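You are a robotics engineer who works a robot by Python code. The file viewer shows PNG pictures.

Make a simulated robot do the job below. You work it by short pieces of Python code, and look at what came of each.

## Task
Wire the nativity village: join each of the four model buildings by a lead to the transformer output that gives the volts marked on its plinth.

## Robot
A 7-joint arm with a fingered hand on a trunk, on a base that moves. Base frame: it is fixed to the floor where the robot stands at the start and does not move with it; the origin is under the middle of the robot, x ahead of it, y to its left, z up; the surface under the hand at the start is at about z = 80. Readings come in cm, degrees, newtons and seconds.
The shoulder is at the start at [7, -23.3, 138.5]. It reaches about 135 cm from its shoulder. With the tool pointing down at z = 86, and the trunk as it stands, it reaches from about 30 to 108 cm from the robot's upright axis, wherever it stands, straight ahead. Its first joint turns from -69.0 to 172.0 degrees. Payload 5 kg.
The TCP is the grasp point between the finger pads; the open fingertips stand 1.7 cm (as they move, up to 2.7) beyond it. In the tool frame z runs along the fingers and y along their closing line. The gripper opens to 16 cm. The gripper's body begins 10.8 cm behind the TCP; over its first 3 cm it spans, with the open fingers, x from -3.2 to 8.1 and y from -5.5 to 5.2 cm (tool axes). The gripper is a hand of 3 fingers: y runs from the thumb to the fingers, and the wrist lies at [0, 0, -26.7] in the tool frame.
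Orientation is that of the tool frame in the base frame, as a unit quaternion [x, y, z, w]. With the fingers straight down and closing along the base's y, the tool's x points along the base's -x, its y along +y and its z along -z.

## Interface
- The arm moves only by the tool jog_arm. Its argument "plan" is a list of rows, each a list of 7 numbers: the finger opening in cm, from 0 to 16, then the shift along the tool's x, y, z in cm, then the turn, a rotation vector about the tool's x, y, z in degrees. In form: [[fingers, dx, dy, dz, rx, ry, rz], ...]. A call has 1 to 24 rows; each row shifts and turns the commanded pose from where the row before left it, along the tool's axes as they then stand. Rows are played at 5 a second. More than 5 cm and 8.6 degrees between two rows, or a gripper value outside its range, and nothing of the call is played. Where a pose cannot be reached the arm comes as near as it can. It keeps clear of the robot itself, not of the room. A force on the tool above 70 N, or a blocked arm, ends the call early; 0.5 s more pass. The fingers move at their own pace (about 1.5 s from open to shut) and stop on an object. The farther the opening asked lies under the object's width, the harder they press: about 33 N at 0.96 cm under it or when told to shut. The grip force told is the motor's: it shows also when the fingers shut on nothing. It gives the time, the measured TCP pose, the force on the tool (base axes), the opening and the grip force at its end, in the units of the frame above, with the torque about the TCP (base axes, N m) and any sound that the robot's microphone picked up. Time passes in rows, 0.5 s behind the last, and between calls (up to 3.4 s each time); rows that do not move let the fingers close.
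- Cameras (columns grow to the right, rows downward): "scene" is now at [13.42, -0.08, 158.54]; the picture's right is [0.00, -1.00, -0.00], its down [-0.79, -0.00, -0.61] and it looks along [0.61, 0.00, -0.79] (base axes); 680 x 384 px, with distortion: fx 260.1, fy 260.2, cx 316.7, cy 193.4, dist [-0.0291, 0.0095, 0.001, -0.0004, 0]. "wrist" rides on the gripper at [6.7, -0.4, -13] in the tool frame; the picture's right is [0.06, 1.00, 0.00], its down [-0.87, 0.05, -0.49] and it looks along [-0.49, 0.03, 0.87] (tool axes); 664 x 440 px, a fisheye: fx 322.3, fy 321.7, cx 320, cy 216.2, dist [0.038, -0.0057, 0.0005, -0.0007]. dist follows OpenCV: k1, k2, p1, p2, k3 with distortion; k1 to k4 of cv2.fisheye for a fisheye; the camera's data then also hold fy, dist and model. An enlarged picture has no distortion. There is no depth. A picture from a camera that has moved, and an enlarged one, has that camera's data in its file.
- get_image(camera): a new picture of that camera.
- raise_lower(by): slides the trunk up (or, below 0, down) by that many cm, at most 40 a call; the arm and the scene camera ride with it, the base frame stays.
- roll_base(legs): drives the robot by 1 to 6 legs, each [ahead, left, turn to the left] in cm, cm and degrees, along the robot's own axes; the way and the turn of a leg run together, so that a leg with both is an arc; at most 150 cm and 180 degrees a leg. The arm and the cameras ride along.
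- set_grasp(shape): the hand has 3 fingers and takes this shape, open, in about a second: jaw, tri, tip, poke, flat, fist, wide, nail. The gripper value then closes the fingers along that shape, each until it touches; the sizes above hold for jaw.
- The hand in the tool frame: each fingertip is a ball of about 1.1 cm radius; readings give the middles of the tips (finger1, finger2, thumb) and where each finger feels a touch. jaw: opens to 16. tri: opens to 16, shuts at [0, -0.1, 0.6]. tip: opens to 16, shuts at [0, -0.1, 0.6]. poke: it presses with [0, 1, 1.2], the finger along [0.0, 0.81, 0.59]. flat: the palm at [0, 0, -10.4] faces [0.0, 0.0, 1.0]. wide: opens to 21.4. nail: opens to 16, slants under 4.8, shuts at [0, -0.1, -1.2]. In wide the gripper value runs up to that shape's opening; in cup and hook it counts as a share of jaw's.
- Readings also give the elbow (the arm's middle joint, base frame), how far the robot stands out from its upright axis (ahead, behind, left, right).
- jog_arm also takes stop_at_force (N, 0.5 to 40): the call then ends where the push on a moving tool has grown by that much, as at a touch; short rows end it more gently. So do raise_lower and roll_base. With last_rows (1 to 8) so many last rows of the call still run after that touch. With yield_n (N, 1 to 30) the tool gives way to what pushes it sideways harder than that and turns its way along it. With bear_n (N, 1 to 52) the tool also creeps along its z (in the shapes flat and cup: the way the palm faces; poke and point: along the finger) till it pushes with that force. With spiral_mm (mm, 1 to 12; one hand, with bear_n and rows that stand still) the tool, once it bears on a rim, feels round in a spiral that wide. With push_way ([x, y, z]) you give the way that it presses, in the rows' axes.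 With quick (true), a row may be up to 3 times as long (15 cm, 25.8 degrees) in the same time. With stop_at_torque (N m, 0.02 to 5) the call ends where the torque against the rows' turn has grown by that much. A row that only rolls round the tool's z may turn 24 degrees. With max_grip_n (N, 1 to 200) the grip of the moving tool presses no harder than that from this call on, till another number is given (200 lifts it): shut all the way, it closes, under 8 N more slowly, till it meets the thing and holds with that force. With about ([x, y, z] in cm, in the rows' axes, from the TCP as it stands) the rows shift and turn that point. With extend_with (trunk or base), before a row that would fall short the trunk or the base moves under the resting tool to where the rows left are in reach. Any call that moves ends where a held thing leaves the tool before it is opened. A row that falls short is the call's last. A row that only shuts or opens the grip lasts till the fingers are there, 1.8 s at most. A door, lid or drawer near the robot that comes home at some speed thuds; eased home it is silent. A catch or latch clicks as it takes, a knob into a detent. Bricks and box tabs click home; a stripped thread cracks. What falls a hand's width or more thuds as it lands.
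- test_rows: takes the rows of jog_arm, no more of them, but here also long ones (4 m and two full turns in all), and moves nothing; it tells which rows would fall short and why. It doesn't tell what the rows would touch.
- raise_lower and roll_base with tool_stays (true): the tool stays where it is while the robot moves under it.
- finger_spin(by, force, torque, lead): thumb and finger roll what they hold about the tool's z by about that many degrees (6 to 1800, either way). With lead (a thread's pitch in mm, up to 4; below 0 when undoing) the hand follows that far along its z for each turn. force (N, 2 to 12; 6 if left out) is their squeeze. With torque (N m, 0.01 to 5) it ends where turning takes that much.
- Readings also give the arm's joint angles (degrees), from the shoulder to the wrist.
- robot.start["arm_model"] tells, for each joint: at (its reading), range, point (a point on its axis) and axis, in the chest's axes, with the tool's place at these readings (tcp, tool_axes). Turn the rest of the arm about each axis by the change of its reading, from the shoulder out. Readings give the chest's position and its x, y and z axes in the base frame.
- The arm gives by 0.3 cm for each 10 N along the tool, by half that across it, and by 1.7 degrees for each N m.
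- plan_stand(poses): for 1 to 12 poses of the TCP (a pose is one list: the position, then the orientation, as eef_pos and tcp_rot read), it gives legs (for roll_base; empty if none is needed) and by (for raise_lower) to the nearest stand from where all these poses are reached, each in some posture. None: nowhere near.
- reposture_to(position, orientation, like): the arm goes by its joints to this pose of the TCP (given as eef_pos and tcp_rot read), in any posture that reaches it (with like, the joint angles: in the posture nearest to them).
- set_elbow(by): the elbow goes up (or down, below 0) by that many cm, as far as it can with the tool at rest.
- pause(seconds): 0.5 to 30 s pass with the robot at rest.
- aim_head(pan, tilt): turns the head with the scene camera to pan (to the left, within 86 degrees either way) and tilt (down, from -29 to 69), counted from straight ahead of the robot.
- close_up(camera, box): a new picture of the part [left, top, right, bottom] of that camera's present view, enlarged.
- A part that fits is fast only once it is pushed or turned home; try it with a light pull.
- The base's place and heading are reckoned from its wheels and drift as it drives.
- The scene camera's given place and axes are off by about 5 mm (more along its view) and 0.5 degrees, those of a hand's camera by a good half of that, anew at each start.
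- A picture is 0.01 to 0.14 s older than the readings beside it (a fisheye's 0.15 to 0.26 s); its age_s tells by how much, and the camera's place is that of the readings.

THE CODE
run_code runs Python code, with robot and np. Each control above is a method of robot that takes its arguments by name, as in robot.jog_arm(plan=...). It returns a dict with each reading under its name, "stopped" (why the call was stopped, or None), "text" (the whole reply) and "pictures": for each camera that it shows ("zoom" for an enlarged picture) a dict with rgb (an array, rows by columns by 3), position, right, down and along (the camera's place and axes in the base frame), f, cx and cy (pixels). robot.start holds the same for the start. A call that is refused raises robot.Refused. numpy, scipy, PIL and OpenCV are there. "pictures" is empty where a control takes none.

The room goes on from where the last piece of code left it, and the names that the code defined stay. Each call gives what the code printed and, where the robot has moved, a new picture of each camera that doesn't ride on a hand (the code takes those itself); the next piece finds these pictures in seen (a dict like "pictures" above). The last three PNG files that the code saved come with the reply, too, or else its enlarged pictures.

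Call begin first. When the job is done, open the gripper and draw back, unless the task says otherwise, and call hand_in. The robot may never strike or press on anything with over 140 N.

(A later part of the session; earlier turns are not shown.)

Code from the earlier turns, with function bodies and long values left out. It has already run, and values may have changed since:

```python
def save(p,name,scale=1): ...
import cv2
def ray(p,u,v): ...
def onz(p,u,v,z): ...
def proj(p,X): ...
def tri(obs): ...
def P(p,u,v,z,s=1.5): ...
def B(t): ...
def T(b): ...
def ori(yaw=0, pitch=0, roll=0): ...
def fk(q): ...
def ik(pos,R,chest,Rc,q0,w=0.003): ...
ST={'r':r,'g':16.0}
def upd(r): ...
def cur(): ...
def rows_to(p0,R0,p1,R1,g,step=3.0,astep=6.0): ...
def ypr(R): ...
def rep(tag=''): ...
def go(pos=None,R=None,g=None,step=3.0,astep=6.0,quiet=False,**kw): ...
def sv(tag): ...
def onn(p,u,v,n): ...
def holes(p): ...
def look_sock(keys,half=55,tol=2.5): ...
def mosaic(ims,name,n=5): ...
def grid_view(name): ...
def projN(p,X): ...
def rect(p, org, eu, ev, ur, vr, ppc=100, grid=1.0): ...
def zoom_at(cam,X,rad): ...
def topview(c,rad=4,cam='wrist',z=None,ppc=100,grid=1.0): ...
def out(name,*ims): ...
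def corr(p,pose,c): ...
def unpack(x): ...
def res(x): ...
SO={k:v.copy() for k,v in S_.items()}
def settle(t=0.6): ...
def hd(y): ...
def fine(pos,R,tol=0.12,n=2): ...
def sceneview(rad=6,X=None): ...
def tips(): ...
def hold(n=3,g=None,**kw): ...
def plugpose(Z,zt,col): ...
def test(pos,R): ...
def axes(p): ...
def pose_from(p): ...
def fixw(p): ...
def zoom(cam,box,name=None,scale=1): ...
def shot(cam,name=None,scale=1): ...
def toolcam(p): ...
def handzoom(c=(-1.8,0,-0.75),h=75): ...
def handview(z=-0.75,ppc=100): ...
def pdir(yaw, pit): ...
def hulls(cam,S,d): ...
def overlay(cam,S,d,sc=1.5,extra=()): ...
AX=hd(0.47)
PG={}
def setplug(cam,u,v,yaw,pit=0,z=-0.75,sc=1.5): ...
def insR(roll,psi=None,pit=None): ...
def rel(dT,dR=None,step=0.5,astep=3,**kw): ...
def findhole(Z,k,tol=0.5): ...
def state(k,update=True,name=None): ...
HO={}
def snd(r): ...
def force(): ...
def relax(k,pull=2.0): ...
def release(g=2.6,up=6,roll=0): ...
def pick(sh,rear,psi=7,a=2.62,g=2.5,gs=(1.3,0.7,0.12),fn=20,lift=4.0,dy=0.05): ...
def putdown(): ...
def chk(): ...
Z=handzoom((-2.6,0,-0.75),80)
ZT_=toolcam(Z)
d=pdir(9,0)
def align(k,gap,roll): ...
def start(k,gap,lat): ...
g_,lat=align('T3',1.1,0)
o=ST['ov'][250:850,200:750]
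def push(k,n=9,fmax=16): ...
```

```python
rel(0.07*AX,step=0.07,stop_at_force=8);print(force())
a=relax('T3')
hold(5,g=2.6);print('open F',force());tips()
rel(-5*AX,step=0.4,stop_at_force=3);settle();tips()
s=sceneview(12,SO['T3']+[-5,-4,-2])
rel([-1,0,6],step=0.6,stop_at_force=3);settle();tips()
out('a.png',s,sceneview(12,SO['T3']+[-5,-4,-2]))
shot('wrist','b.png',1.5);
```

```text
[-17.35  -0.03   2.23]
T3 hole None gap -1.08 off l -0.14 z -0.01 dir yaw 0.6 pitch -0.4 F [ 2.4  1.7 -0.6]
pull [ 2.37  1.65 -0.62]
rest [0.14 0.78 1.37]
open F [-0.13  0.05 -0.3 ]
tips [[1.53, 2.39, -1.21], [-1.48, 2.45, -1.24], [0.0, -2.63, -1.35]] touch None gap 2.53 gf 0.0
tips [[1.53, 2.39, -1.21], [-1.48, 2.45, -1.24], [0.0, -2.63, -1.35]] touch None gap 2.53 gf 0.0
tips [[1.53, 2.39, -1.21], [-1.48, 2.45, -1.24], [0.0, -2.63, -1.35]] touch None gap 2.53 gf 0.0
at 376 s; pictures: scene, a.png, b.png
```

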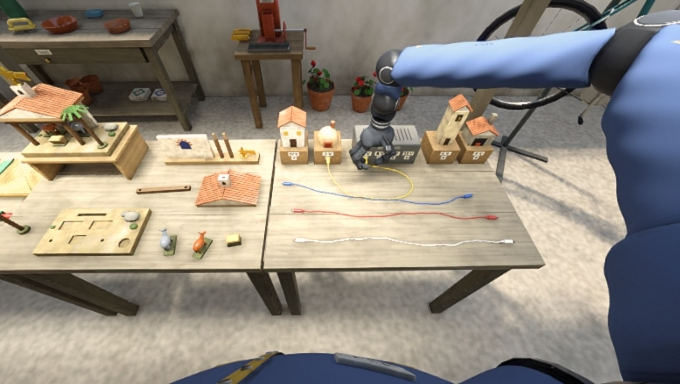

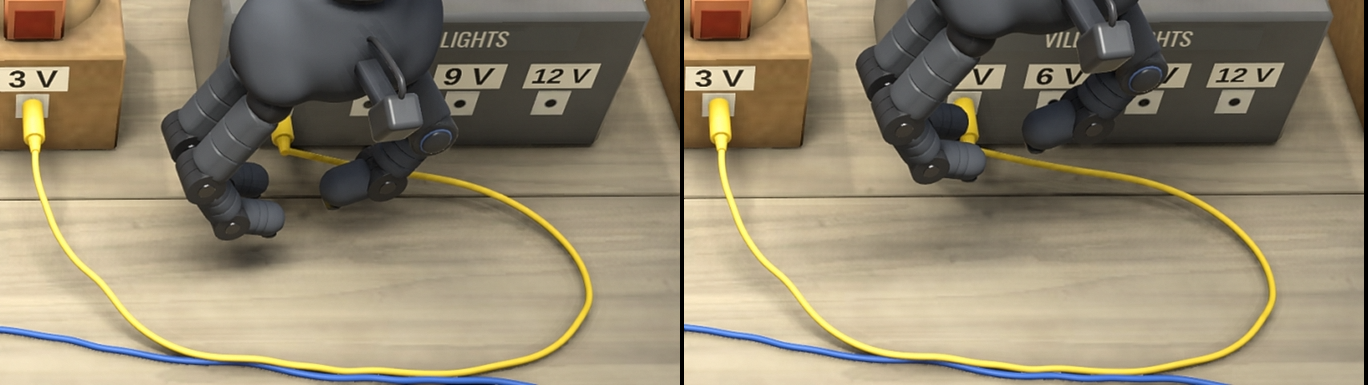

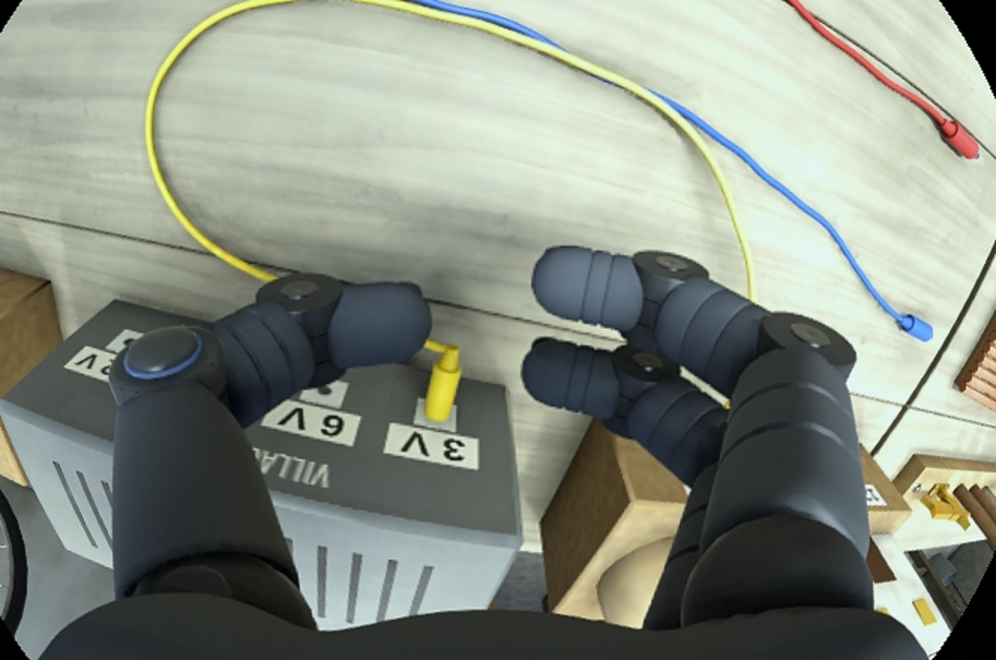

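```python
go((73,-10,92),ori(30),g=3.5,quiet=True)
go((75,9,88),ori(95),quiet=True)
go((75.5,9.3,85),ori(95));settle()
out('a.png',topview((76,10),rad=4))
```

```text
t 380.7 pos [75.59  9.51 85.09] ypr [94.4 -0.3 -0.2] F [ 0.1  0.4 -1.2] gap 3.23 gf 0.1 q [94, 6, -118, 87, -63, 4, -13]
at 381 s; pictures: scene, a.png
```

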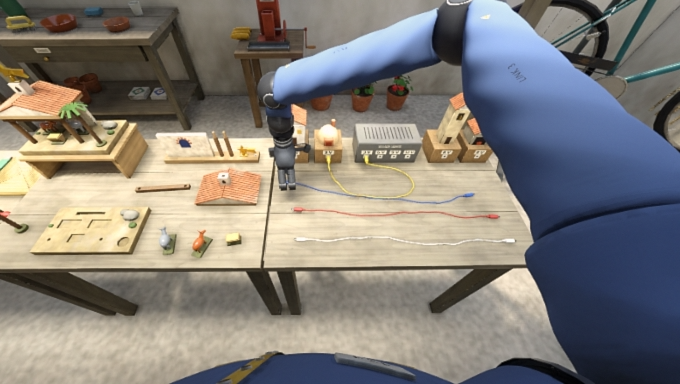

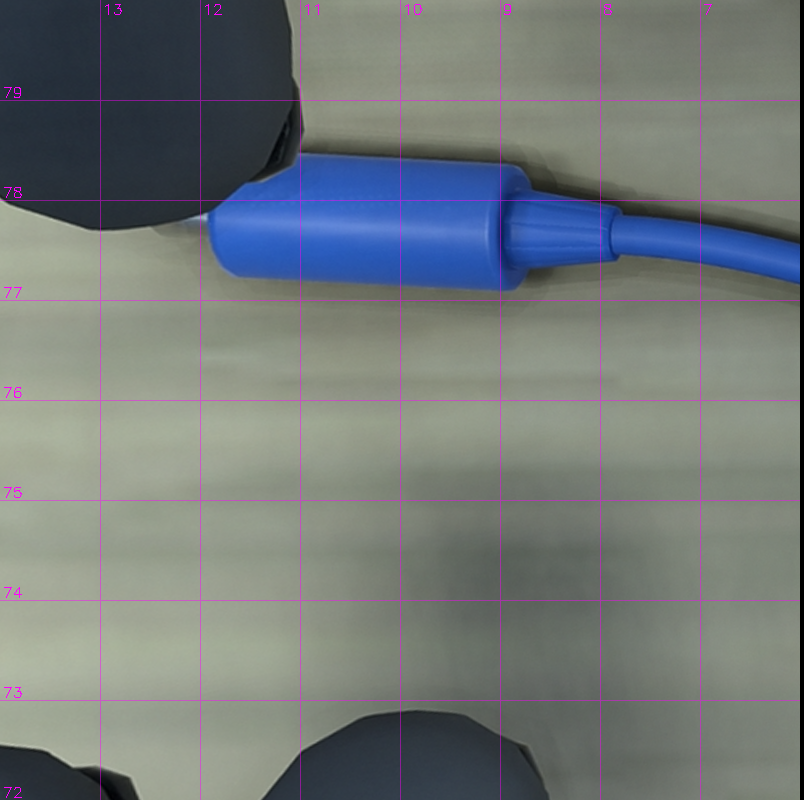

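```python
out('a.png',*pick((77.87,11.68),(77.73,8.9),a=2.45,lift=3))
```

```text
plug yaw 87.11703654746046 len 2.7835229476330885
STOP stopped in row 8: the force on the tool changed by as much as was asked; the commanded pose now lies on the row's line, as far along as the tool got
down t 389.2 pos [77.71  8.99 79.88] ypr [93.8  0.2 -0. ] F [-0.1  0.   2.5] gap 2.55 gf 0.1 q [89, 5, -120, 81, -60, 4, -17] 
shut t 393.4 pos [77.72  9.06 79.78] ypr [93.8  0.2 -0. ] F [-0.  -1.1  2.7] gap 0.53 gf 20.1 q [89, 5, -120, 81, -60, 4, -17] 
tips [[1.57, 1.1, -1.22], [-1.5, 1.29, -1.25], [0.02, -1.48, -1.51]] touch [[1.15, 0.39, -0.88], [-1.45, 0.59, -1.02], [-0.13, -0.51, -1.11]] gap 0.53 gf 20.1
up t 396.0 pos [77.82  9.08 82.57] ypr [93.8  0.2  0.1] F [-0.3 -0.5  0.2] gap 0.49 gf 19.8 q [91, 5, -118, 82, -62, 4, -17] 
tips [[1.44, 1.11, -1.19], [-1.5, 1.29, -1.25], [-0.03, -1.25, -1.45]] touch [[1.26, 0.4, -0.88], [-1.54, 0.58, -1.0], [-0.16, -0.5, -1.03]] gap 0.49 gf 19.8
at 396 s; pictures: scene, a.png
```

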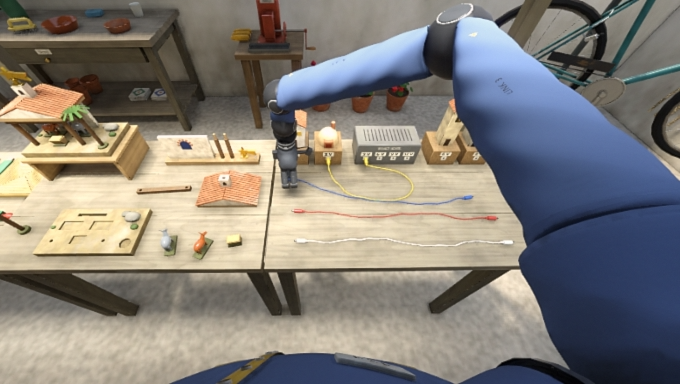

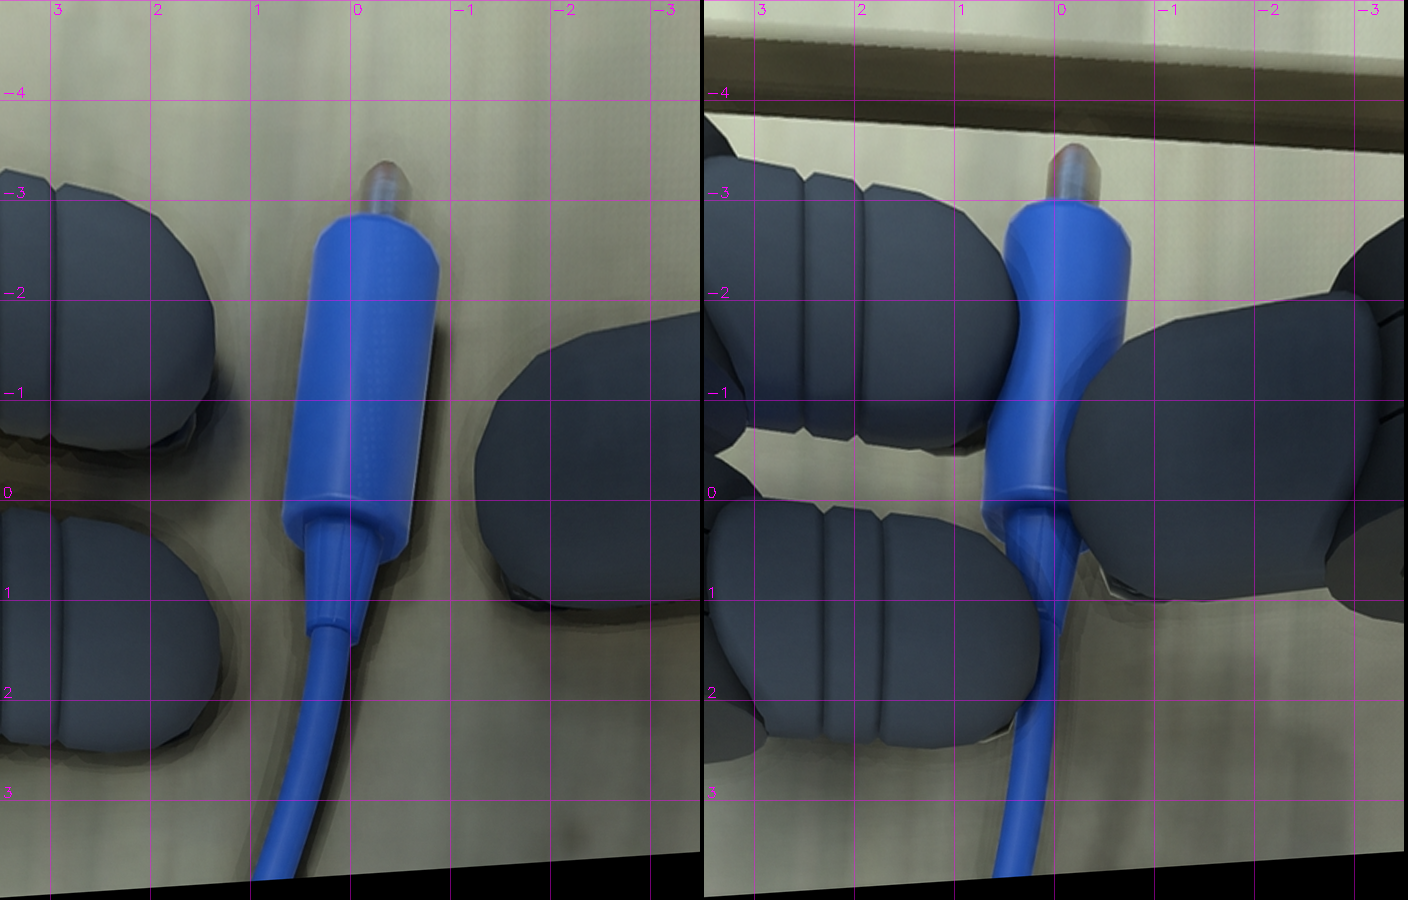

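```python
PG.update(yaw=5,pit=0)
go((77,4,89),ori(65),step=1.5,astep=4);print(chk())
go((76,-10,91),ori(15),step=1.5,astep=4);print(chk())
go((73,-25,89),insR(8),step=1.5,astep=4);print(chk())
go((81.5,-26,85),insR(15),step=1.2,astep=4)
go((82,-26,83.3),insR(15),step=0.6,astep=4);settle();tips()
Z=handzoom((-2.6,0,-0.75),80);ZT_=toolcam(Z)
d=pdir(5,0);out('a.png',overlay(ZT_,np.array([-2.6,-0.14,-0.75]),d))
out('b.png',sceneview(14,SO['T6']+[-6,0,-2]))
```

```text
t 398.3 pos [76.93  4.11 89.42] ypr [65.4  0.1 -0.1] F [-0.6 -0.1  0.3] gap 0.49 gf 20.0 q [93, 13, -112, 90, -69, 3, 11] 
True
 t 401.4 pos [ 75.86 -10.11  90.68] ypr [15.2 -0.1 -0.2] F [-0.1 -0.3 -1.3] gap 0.49 gf 19.9 q [94, 27, -111, 99, -71, 0, 56] 
True
 t 404.1 pos [ 73.11 -25.08  89.13] ypr [5.3 0.9 7.7] F [0.3 0.1 0.6] gap 0.49 gf 20.4 q [91, 46, -110, 104, -65, 0, 51] 
True
 t 406.4 pos [ 81.55 -25.74  84.98] ypr [ 5.8  1.3 15.1] F [0.3 0.4 0.3] gap 0.45 gf 19.5 q [86, 43, -108, 88, -59, 8, 40] 
 t 407.5 pos [ 82.08 -26.09  83.3 ] ypr [ 5.8  1.4 15.1] F [ 0.9  0.9 -0.2] gap 0.45 gf 20.2 q [85, 42, -108, 87, -59, 8, 39] 
tips [[1.44, 1.11, -1.19], [-1.5, 1.29, -1.25], [-0.03, -1.25, -1.45]] touch [[1.21, 0.43, -0.96], [-1.48, 0.56, -0.95], [-0.14, -0.52, -0.96]] gap 0.45 gf 19.9
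at 410 s; pictures: scene, a.png, b.png
```

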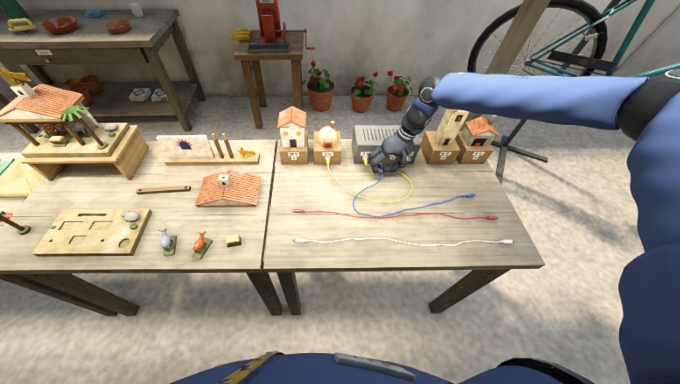

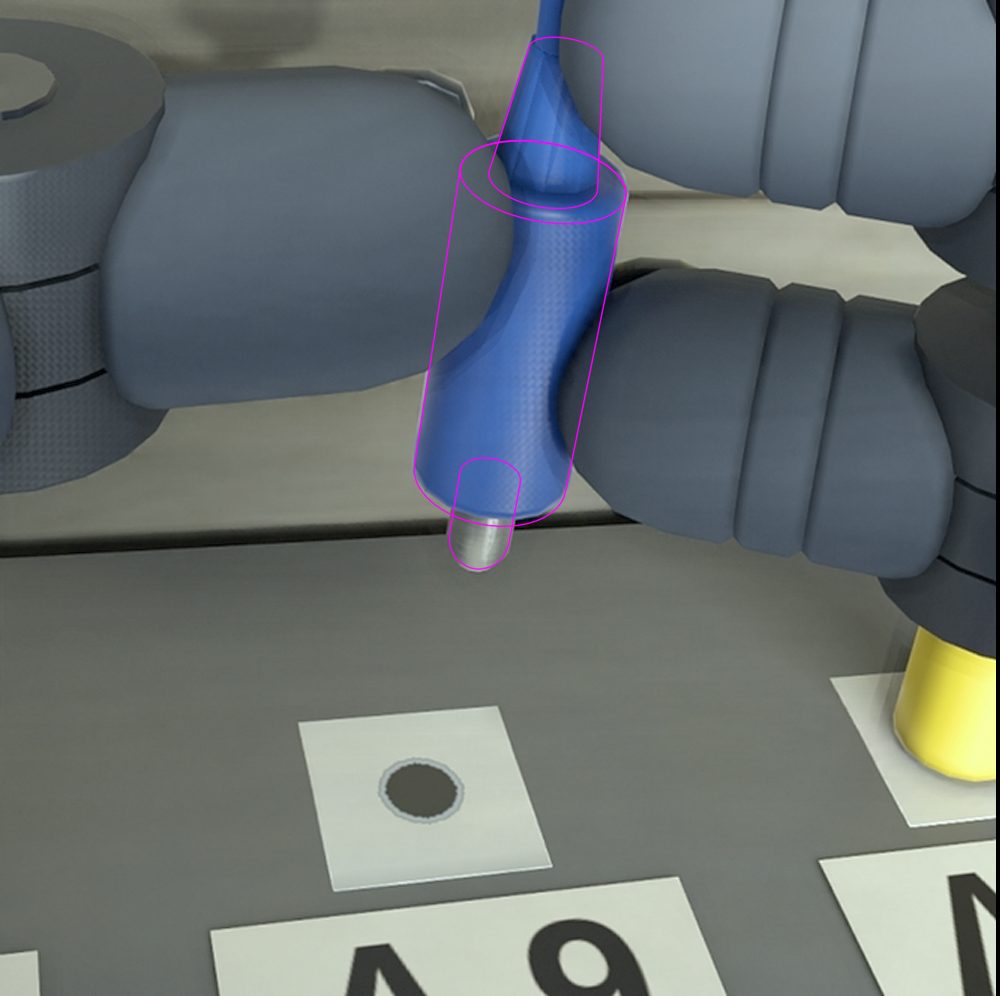

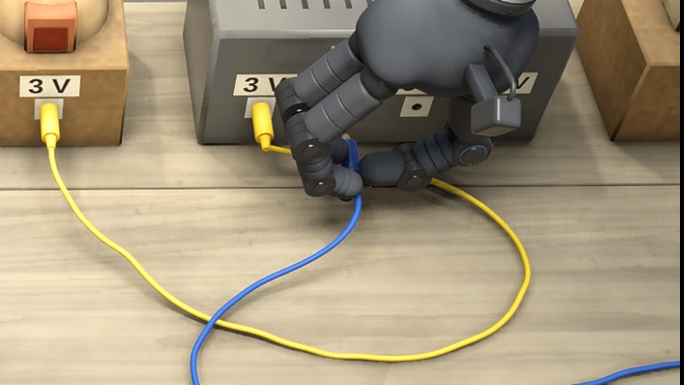

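```python
setplug(ZT_,479,542,5.3)
g_,lat=align('T6',1.1,15);o=ST['ov'][250:850,200:750]
out('a.png',o,*start('T6',g_,lat))
```

```text
tip [-3.54 -0.21 -0.75] shoulder [-2.64 -0.13 -0.75]
T6 hole [ 88.5  -26.22  83.88] gap 2.88 off l -0.05 z -0.21 dir yaw 0.1 pitch 0.0 F [ 0.1  0.1 -0.3]
T6 hole [ 88.5  -26.15  83.87] gap 1.79 off l 0.04 z 0.03 dir yaw 0.1 pitch -0.1 F [ 0.3 -0.1 -0.3]
T6 hole [ 88.5  -26.17  83.67] gap 1.51 off l 0.07 z -0.07 dir yaw 0.2 pitch -0.1 F [ 0.1  0.  -0.4]
T6 hole [ 88.5  -26.17  83.97] gap 0.78 off l 0.06 z 0.06 dir yaw 0.2 pitch -0.1 F [-0.1 -0.   0.1]
T6 hole None gap 0.40 off l -0.01 z 0.14 dir yaw 0.2 pitch -0.1 F [ 0.3 -0.3 -0.1]
T6 hole None gap -0.23 off l -0.05 z 0.19 dir yaw 0.1 pitch -0.1 F [-3.   0.2  0.6]
tips [[1.44, 1.11, -1.19], [-1.5, 1.29, -1.25], [-0.03, -1.25, -1.45]] touch [[1.21, 0.37, -0.92], [-1.5, 0.61, -1.0], [-0.11, -0.47, -1.03]] gap 0.44 gf 20.1
at 420 s; pictures: scene, a.png
```

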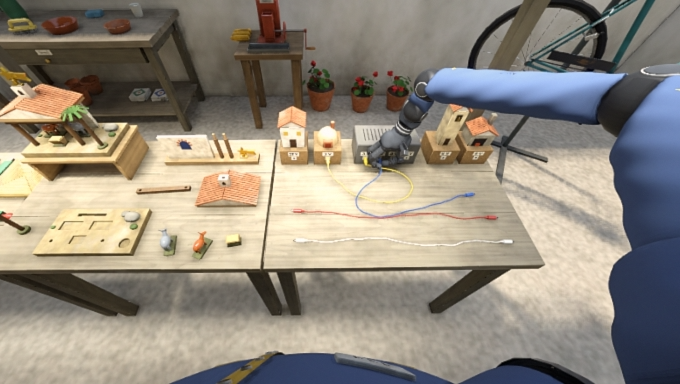

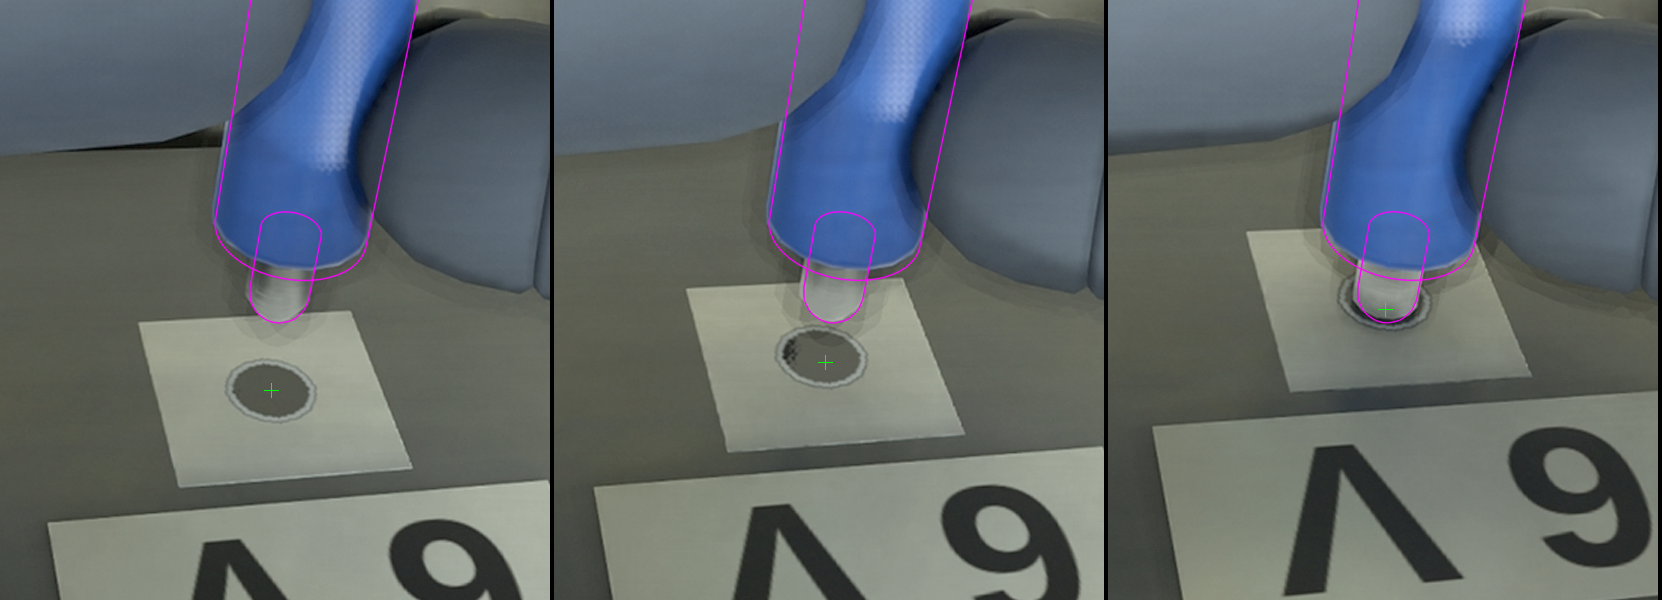

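```python
print(push('T6'))
```

```text
T6 hole None gap -0.42 off l 0.06 z 0.10 dir yaw 0.2 pitch -0.1 F [-4.8  0.2  0.2]
    [[1.19, 0.42, -0.86], [-1.44, 0.57, -1.0], [-0.07, -0.46, -0.98]] 20.0
T6 hole None gap -0.57 off l -0.08 z 0.15 dir yaw 0.1 pitch 0.0 F [-6.9  0.2  1.1]
    [[1.22, 0.42, -0.8], [-1.57, 0.66, -1.14], [-0.1, -0.45, -0.98]] 20.4
T6 hole None gap -0.56 off l -0.03 z 0.24 dir yaw 0.2 pitch -0.0 F [-9.9 -0.3  1. ]
    [[1.19, 0.48, -0.83], [-1.49, 0.64, -1.05], [-0.05, -0.47, -0.98]] 20.0
T6 hole None gap -0.82 off l 0.10 z 0.22 dir yaw 0.2 pitch 0.0 F [-13.   -0.9   1.3]
    [[1.2, 0.35, -0.81], [-1.45, 0.56, -1.1], [-0.08, -0.44, -1.05]] 19.6
T6 hole None gap -0.95 off l 0.08 z 0.25 dir yaw 0.1 pitch 0.0 F [-14.1  -0.6   2.5]
    [[1.11, 0.35, -0.87], [-1.5, 0.6, -1.11], [-0.16, -0.51, -0.99]] 20.1
['heard: snap']
T6 hole None gap -1.15 off l -0.02 z 0.28 dir yaw 0.2 pitch 0.0 F [-16.9  -0.7   2.9]
    [[1.31, 0.31, -0.84], [-1.53, 0.6, -1.1], [-0.13, -0.49, -0.92]] 20.6
True
at 428 s; pictures: scene, a.png
```

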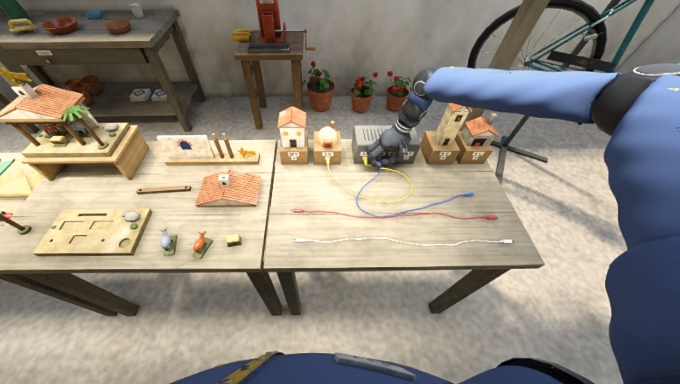

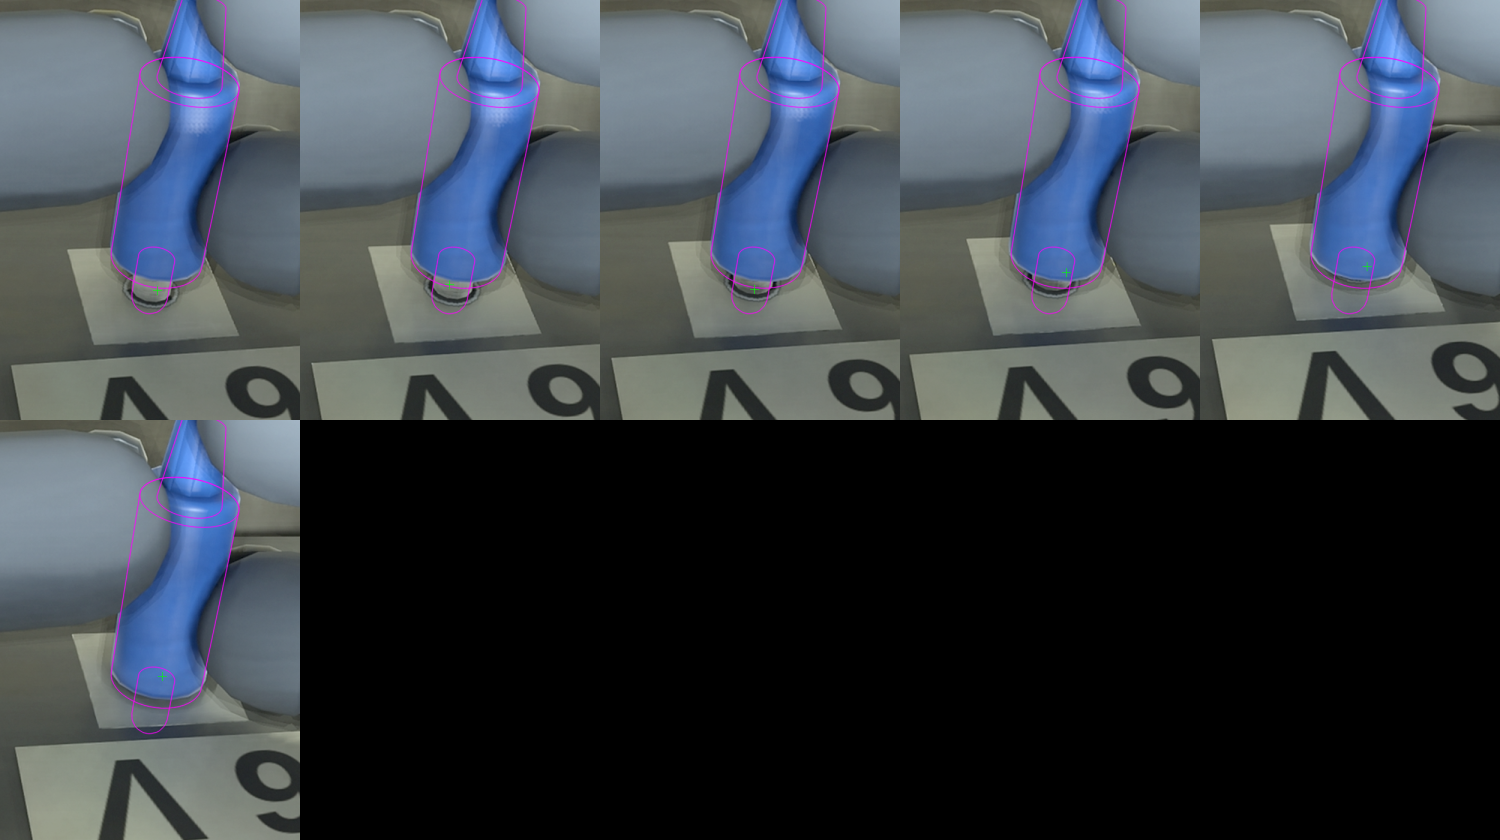

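```python
def finish(k,extra=0.07):
    rel(extra*AX,step=0.07,stop_at_force=8);print('seat',force())
    relax(k);release()
    Z=zoom_at('wrist',B(SO[k]),5)
    out('b.png',np.ascontiguousarray(Z['rgb']),sceneview(9,SO[k]))
finish('T6')
go((74,-40,92),ori(-30),g=3.5,quiet=True)
go((72,-56,88),ori(-82),quiet=True)
go((71.6,-56.3,85.5),ori(-82));settle()
out('a.png',topview((72,-57),rad=4))
```

```text
seat [-17.02  -0.74   2.94]
T6 hole None gap -0.96 off l -0.01 z 0.17 dir yaw 0.0 pitch -0.2 F [ 4.6 -0.3 -0.7]
pull [ 4.6  -0.34 -0.74]
rest [ 3.32 -0.47 -1.35]
open F [ 0.03 -0.03  0.11]
tips [[1.43, 2.33, -1.13], [-1.47, 2.42, -1.23], [0.03, -2.45, -1.33]] touch None gap 2.68 gf 0.1
 t 443.4 pos [ 81.92 -26.68  89.07] ypr [ 5.6  1.2 14.5] F [ 0.3  0.1 -0.3] gap 2.68 gf 0.0 q [88, 44, -106, 90, -63, 9, 40] 
 t 448.2 pos [ 71.66 -56.26  85.23] ypr [-81.9  -0.1  -0.6] F [-0.4  0.3  0.4] gap 3.39 gf 0.1 q [83, 62, -104, 91, -70, -4, 110]
at 449 s; pictures: scene, b.png, a.png
```

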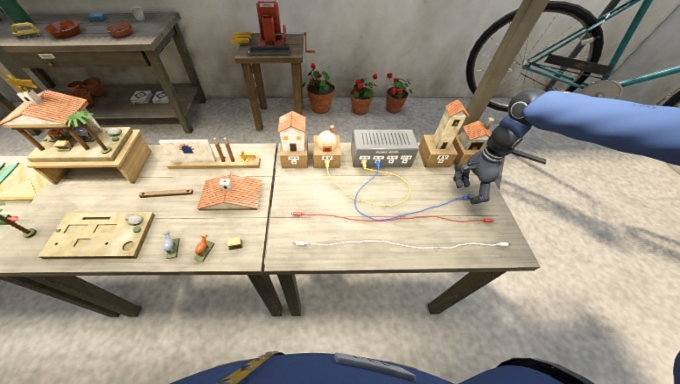

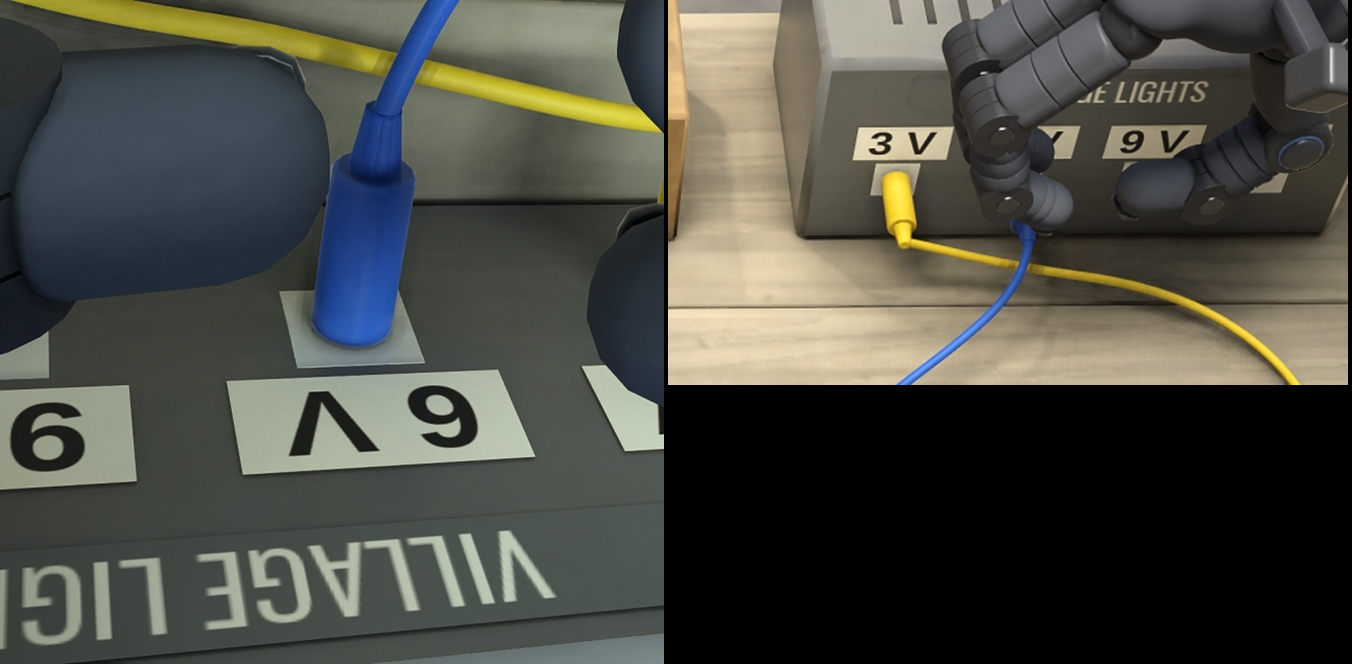

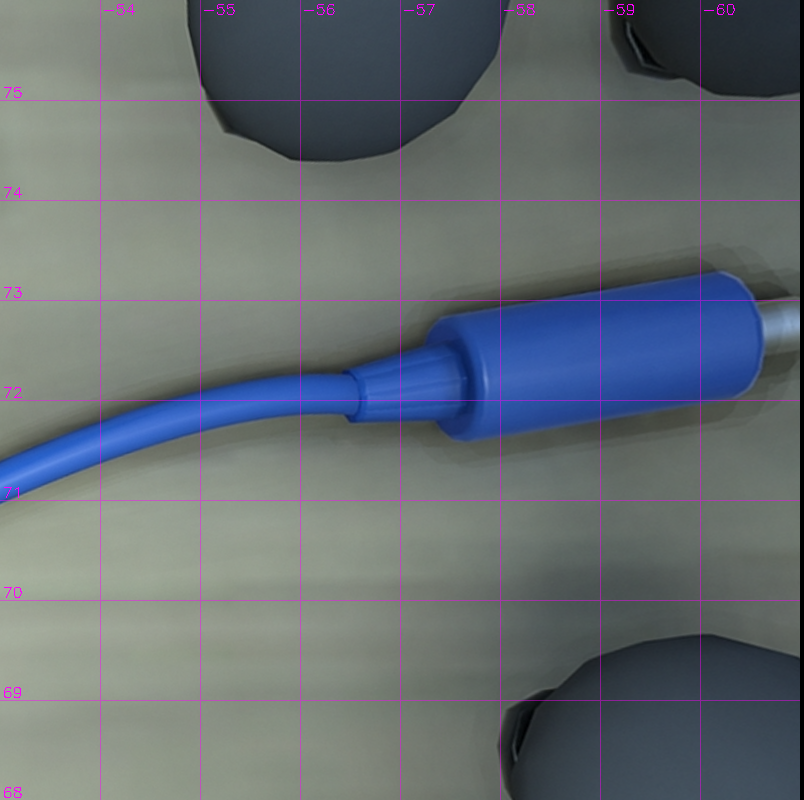

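```python
a,b=pick((72.66,-60.3),(72.22,-57.56),a=2.45,lift=3)
out('b.png',a,b)
if chk():
    PG.update(yaw=6,pit=0)
    go((74,-55,85.5),ori(-30),step=1.5,astep=4);print(chk())
    go((76,-52.2,85),insR(0),step=1.5,astep=4)
    go((82,-52.2,83.3),insR(0),step=1.0,astep=4);settle();tips()
    Z=handzoom((-2.6,0,-0.75),80);ZT_=toolcam(Z)
    out('a.png',overlay(ZT_,np.array([-2.6,-0.2,-0.75]),pdir(6,0)))
```

```text
plug yaw -80.87710379462156 len 2.7751036016696693
STOP stopped in row 8: the force on the tool changed by as much as was asked; the commanded pose now lies on the row's line, as far along as the tool got
down t 456.6 pos [ 71.98 -58.    79.85] ypr [-74.    0.4   0. ] F [-0.3 -0.4  2.3] gap 2.52 gf 0.0 q [80, 62, -104, 87, -66, -4, 98] 
shut t 460.2 pos [ 72.18 -57.96  79.77] ypr [-74.    0.4   0. ] F [0.5 0.1 3.4] gap 0.58 gf 20.0 q [80, 62, -104, 87, -66, -4, 98] 
tips [[1.46, 1.14, -1.31], [-1.47, 1.32, -1.27], [-0.04, -1.31, -1.42]] touch [[1.32, 0.4, -0.89], [-1.43, 0.51, -1.02], [-0.14, -0.52, -1.11]] gap 0.58 gf 20.0
up t 462.9 pos [ 72.18 -58.05  82.62] ypr [-73.9   0.3  -0. ] F [ 0.  -0.1  0.2] gap 0.28 gf 14.2 q [81, 63, -102, 89, -70, -4, 99] 
tips [[1.51, 1.09, -1.18], [-1.43, 1.35, -1.15], [-0.01, -1.23, -1.3]] touch [[1.2, 0.47, -0.56], [-1.28, 0.45, -0.91], [-0.25, -0.39, -1.0]] gap 0.28 gf 14.2
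 t 465.4 pos [ 73.88 -54.94  85.45] ypr [-30.   -0.3  -0. ] F [-0.6  0.2  0.1] gap 0.28 gf 14.1 q [86, 60, -105, 90, -71, -2, 58] 
True
 t 468.0 pos [ 75.95 -52.17  85.18] ypr [6.5 0.1 0.4] F [ 0.1 -0.1  0.3] gap 0.28 gf 14.1 q [87, 57, -109, 88, -69, -1, 24] 
 t 470.0 pos [ 82.02 -52.27  83.37] ypr [ 6.6  0.2 -0.4] F [-0.2 -0.5 -0.5] gap 0.28 gf 13.8 q [86, 51, -107, 78, -69, 1, 20] 
tips [[1.51, 1.09, -1.18], [-1.43, 1.35, -1.15], [-0.01, -1.23, -1.3]] touch [[1.21, 0.36, -0.49], [-1.25, 0.54, -0.9], [-0.19, -0.52, -0.92]] gap 0.28 gf 14.0
at 471 s; pictures: scene, b.png, a.png
```

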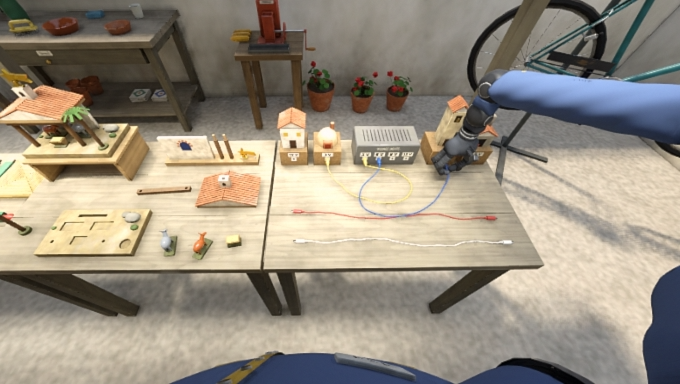

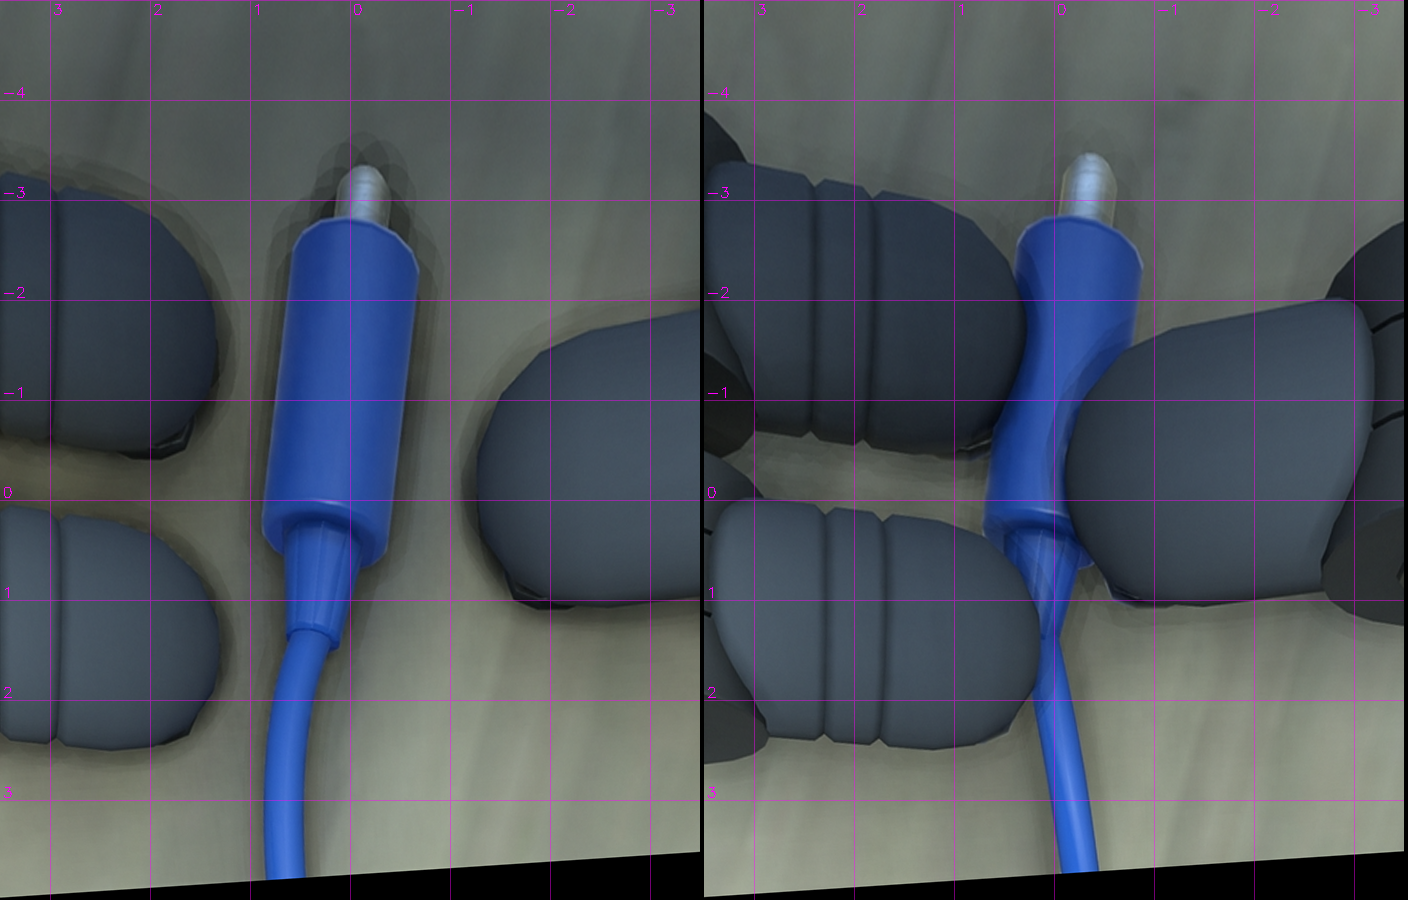

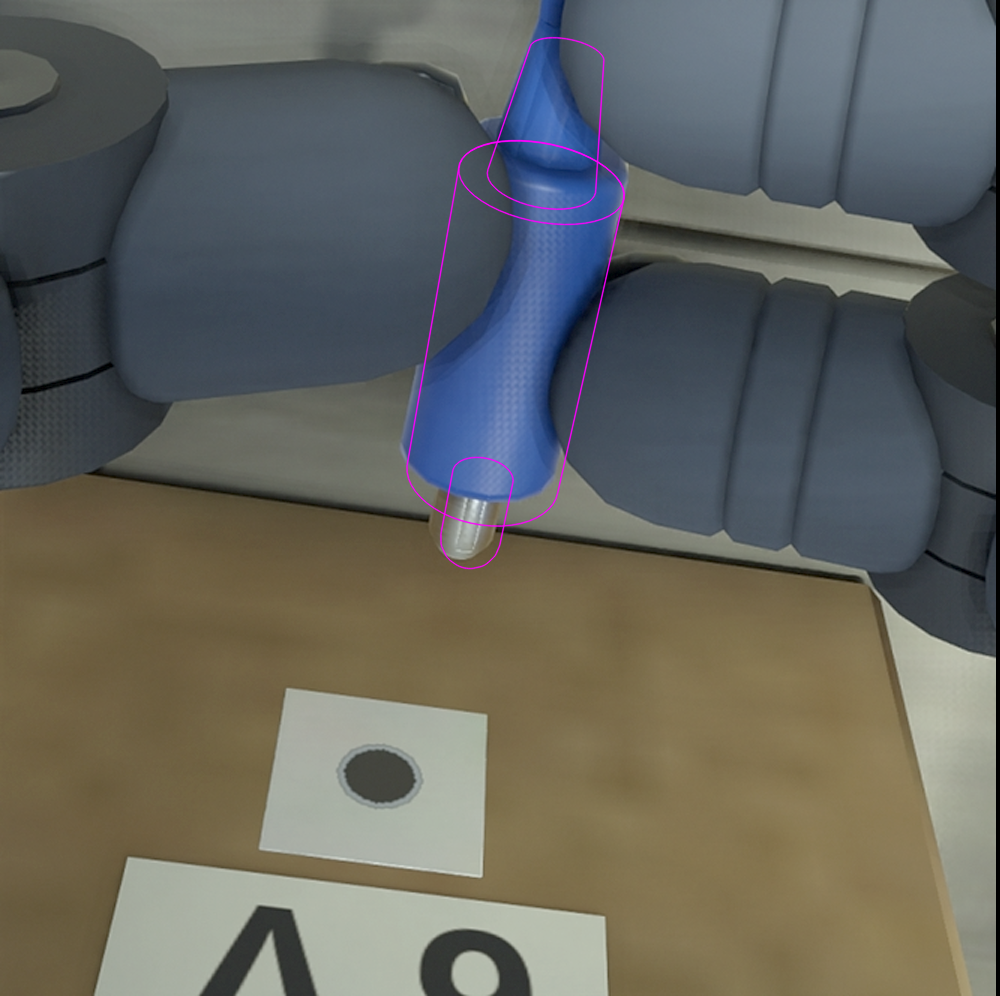

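```python
go((77,-52.2,83.3),step=1.0)
putdown()
rel([0,0,1.5],step=0.8);settle()
out('a.png',topview((78,-52),rad=4))
```

```text
t 472.2 pos [ 77.07 -52.26  83.34] ypr [ 6.7 -0.1 -0.3] F [ 0.  -0.4  0.2] gap 0.28 gf 13.7 q [85, 56, -106, 86, -70, -2, 23] 
STOP stopped in row 7: the force on the tool changed by as much as was asked; the commanded pose now lies on the row's line, as far along as the tool got
at 481 s; pictures: scene, a.png
```

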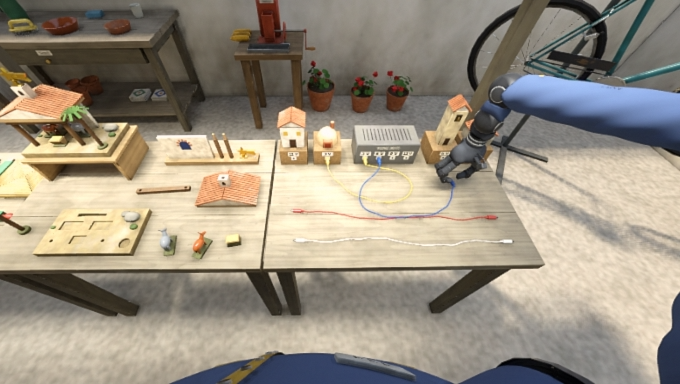

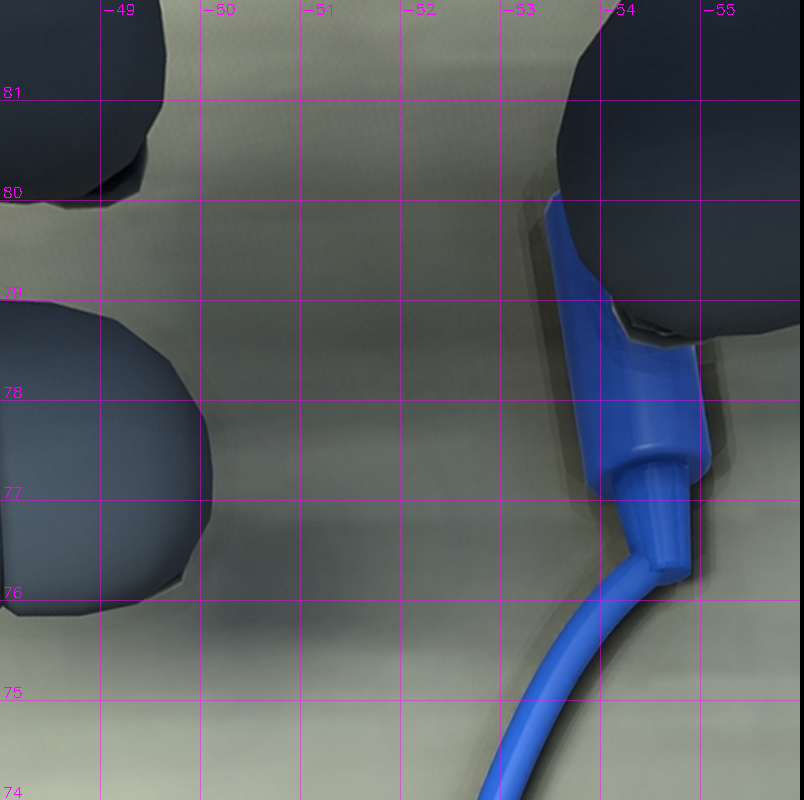

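```python
def down(sh,rear,psi=7,a=2.5,g=2.5,dy=0.1):
    sh=np.array([sh[0],sh[1],0.]);rear=np.array([rear[0],rear[1],0.])
    d=sh-rear;yw=np.degrees(np.arctan2(d[1],d[0]));print('plug yaw',yw,'len',np.linalg.norm(d))
    c=(sh+rear)/2-(a-1.39)*hd(yw)+dy*hd(yw+90);R=ori(yw+psi)
    hold(4,g=g)
    P0,R0=ST['pose']
    rel(np.array([c[0],c[1],max(82.2,min(T(P0)[2],86))])-T(P0),R,step=1.5,astep=5)
    settle(0.5);shot('wrist');P0,R0=ST['pose']
    e=np.array([c[0],c[1],81.3])-T(P0);e[:2]*=0.6
    rel(e,R,step=1.0);settle(0.5);shot('wrist')
    rel([0,0,-1.8],step=0.25,stop_at_force=2.0)
    hold(3);rep('down');tips()
    return handview(z=-0.77)
def shut(dx=0,dy=0,dyaw=0,gs=(1.3,0.7,0.12),fn=20,lift=3.0):
    if dx or dy or dyaw:
        upd(robot.jog_arm(plan=[[ST['g'],0,0,-0.2,0,0,0],[ST['g'],dx,dy,0,0,0,dyaw],[ST['g'],0,0,0,0,0,0]]))
        shot('wrist');rel([0,0,-0.6],step=0.2,stop_at_force=2.0)
    hold(3,bear_n=3)
    a_=handview(z=-0.77)
    for gg in gs: hold(4,g=gg,max_grip_n=fn,bear_n=3)
    rep('shut');tips()
    rel([0,0,1.0],step=0.4);rel([0,0,lift-1],step=0.8);settle();rep('up');tips()
    return a_,handview(z=-0.75)
out('a.png',down((80.0,-54.06),(77.25,-54.48)))
```

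```text
plug yaw 8.683526835729356 len 2.7818878482066807
STOP stopped in row 8: the force on the tool changed by as much as was asked; the commanded pose now lies on the row's line, as far along as the tool got
down t 488.0 pos [ 77.53 -54.29  79.82] ypr [15.9  0.1 -0. ] F [0.3 0.2 0.2] gap 2.47 gf 0.1 q [82, 56, -105, 82, -67, -2, 10] 
tips [[1.48, 2.26, -1.19], [-1.5, 2.31, -1.22], [-0.03, -2.37, -1.3]] touch None gap 2.47 gf 0.1
at 488 s; pictures: scene, a.png
```

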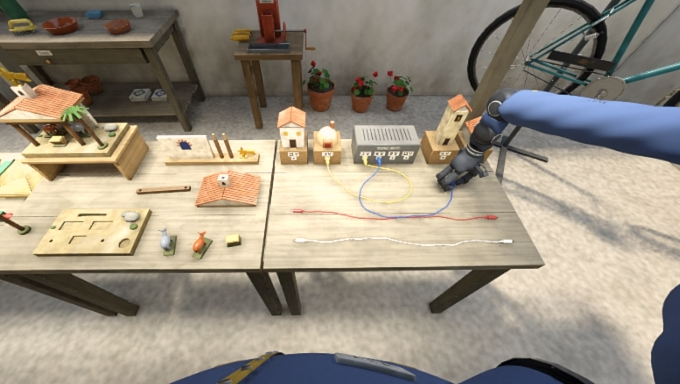

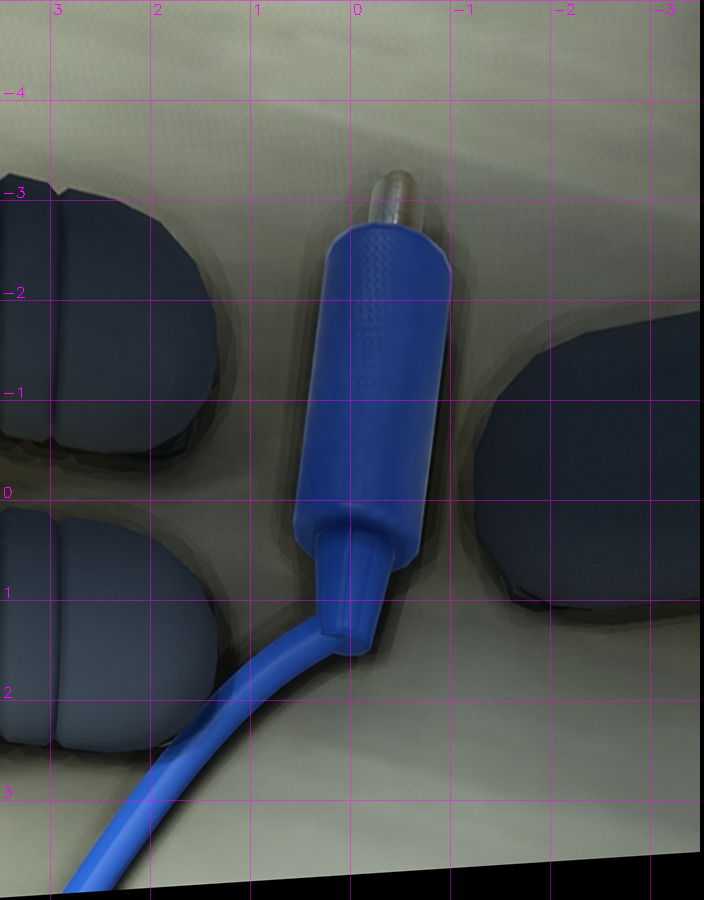

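```python
out('a.png',*shut(dx=0.22))
```

```text
STOP stopped in row 3: the force on the tool changed by as much as was asked; the commanded pose now lies on the row's line, as far along as the tool got
shut t 494.3 pos [ 77.2  -54.29  79.92] ypr [15.9  0.1 -0. ] F [-0.5 -0.4  2.9] gap 0.57 gf 19.8 q [81, 56, -105, 82, -67, -2, 10] 
tips [[1.49, 1.07, -1.27], [-1.57, 1.23, -1.37], [-0.08, -1.35, -1.43]] touch [[1.16, 0.41, -1.01], [-1.34, 0.53, -0.82], [-0.3, -0.47, -0.95]] gap 0.57 gf 19.8
up t 497.0 pos [ 77.34 -54.44  82.69] ypr [15.9  0.1 -0. ] F [-0.1  0.1 -0.2] gap 0.54 gf 19.6 q [83, 57, -104, 84, -70, -2, 10] 
tips [[1.49, 1.07, -1.27], [-1.57, 1.23, -1.37], [-0.08, -1.35, -1.43]] touch [[1.2, 0.47, -0.79], [-1.32, 0.46, -0.87], [-0.28, -0.52, -0.86]] gap 0.54 gf 19.6
at 497 s; pictures: scene, a.png
```

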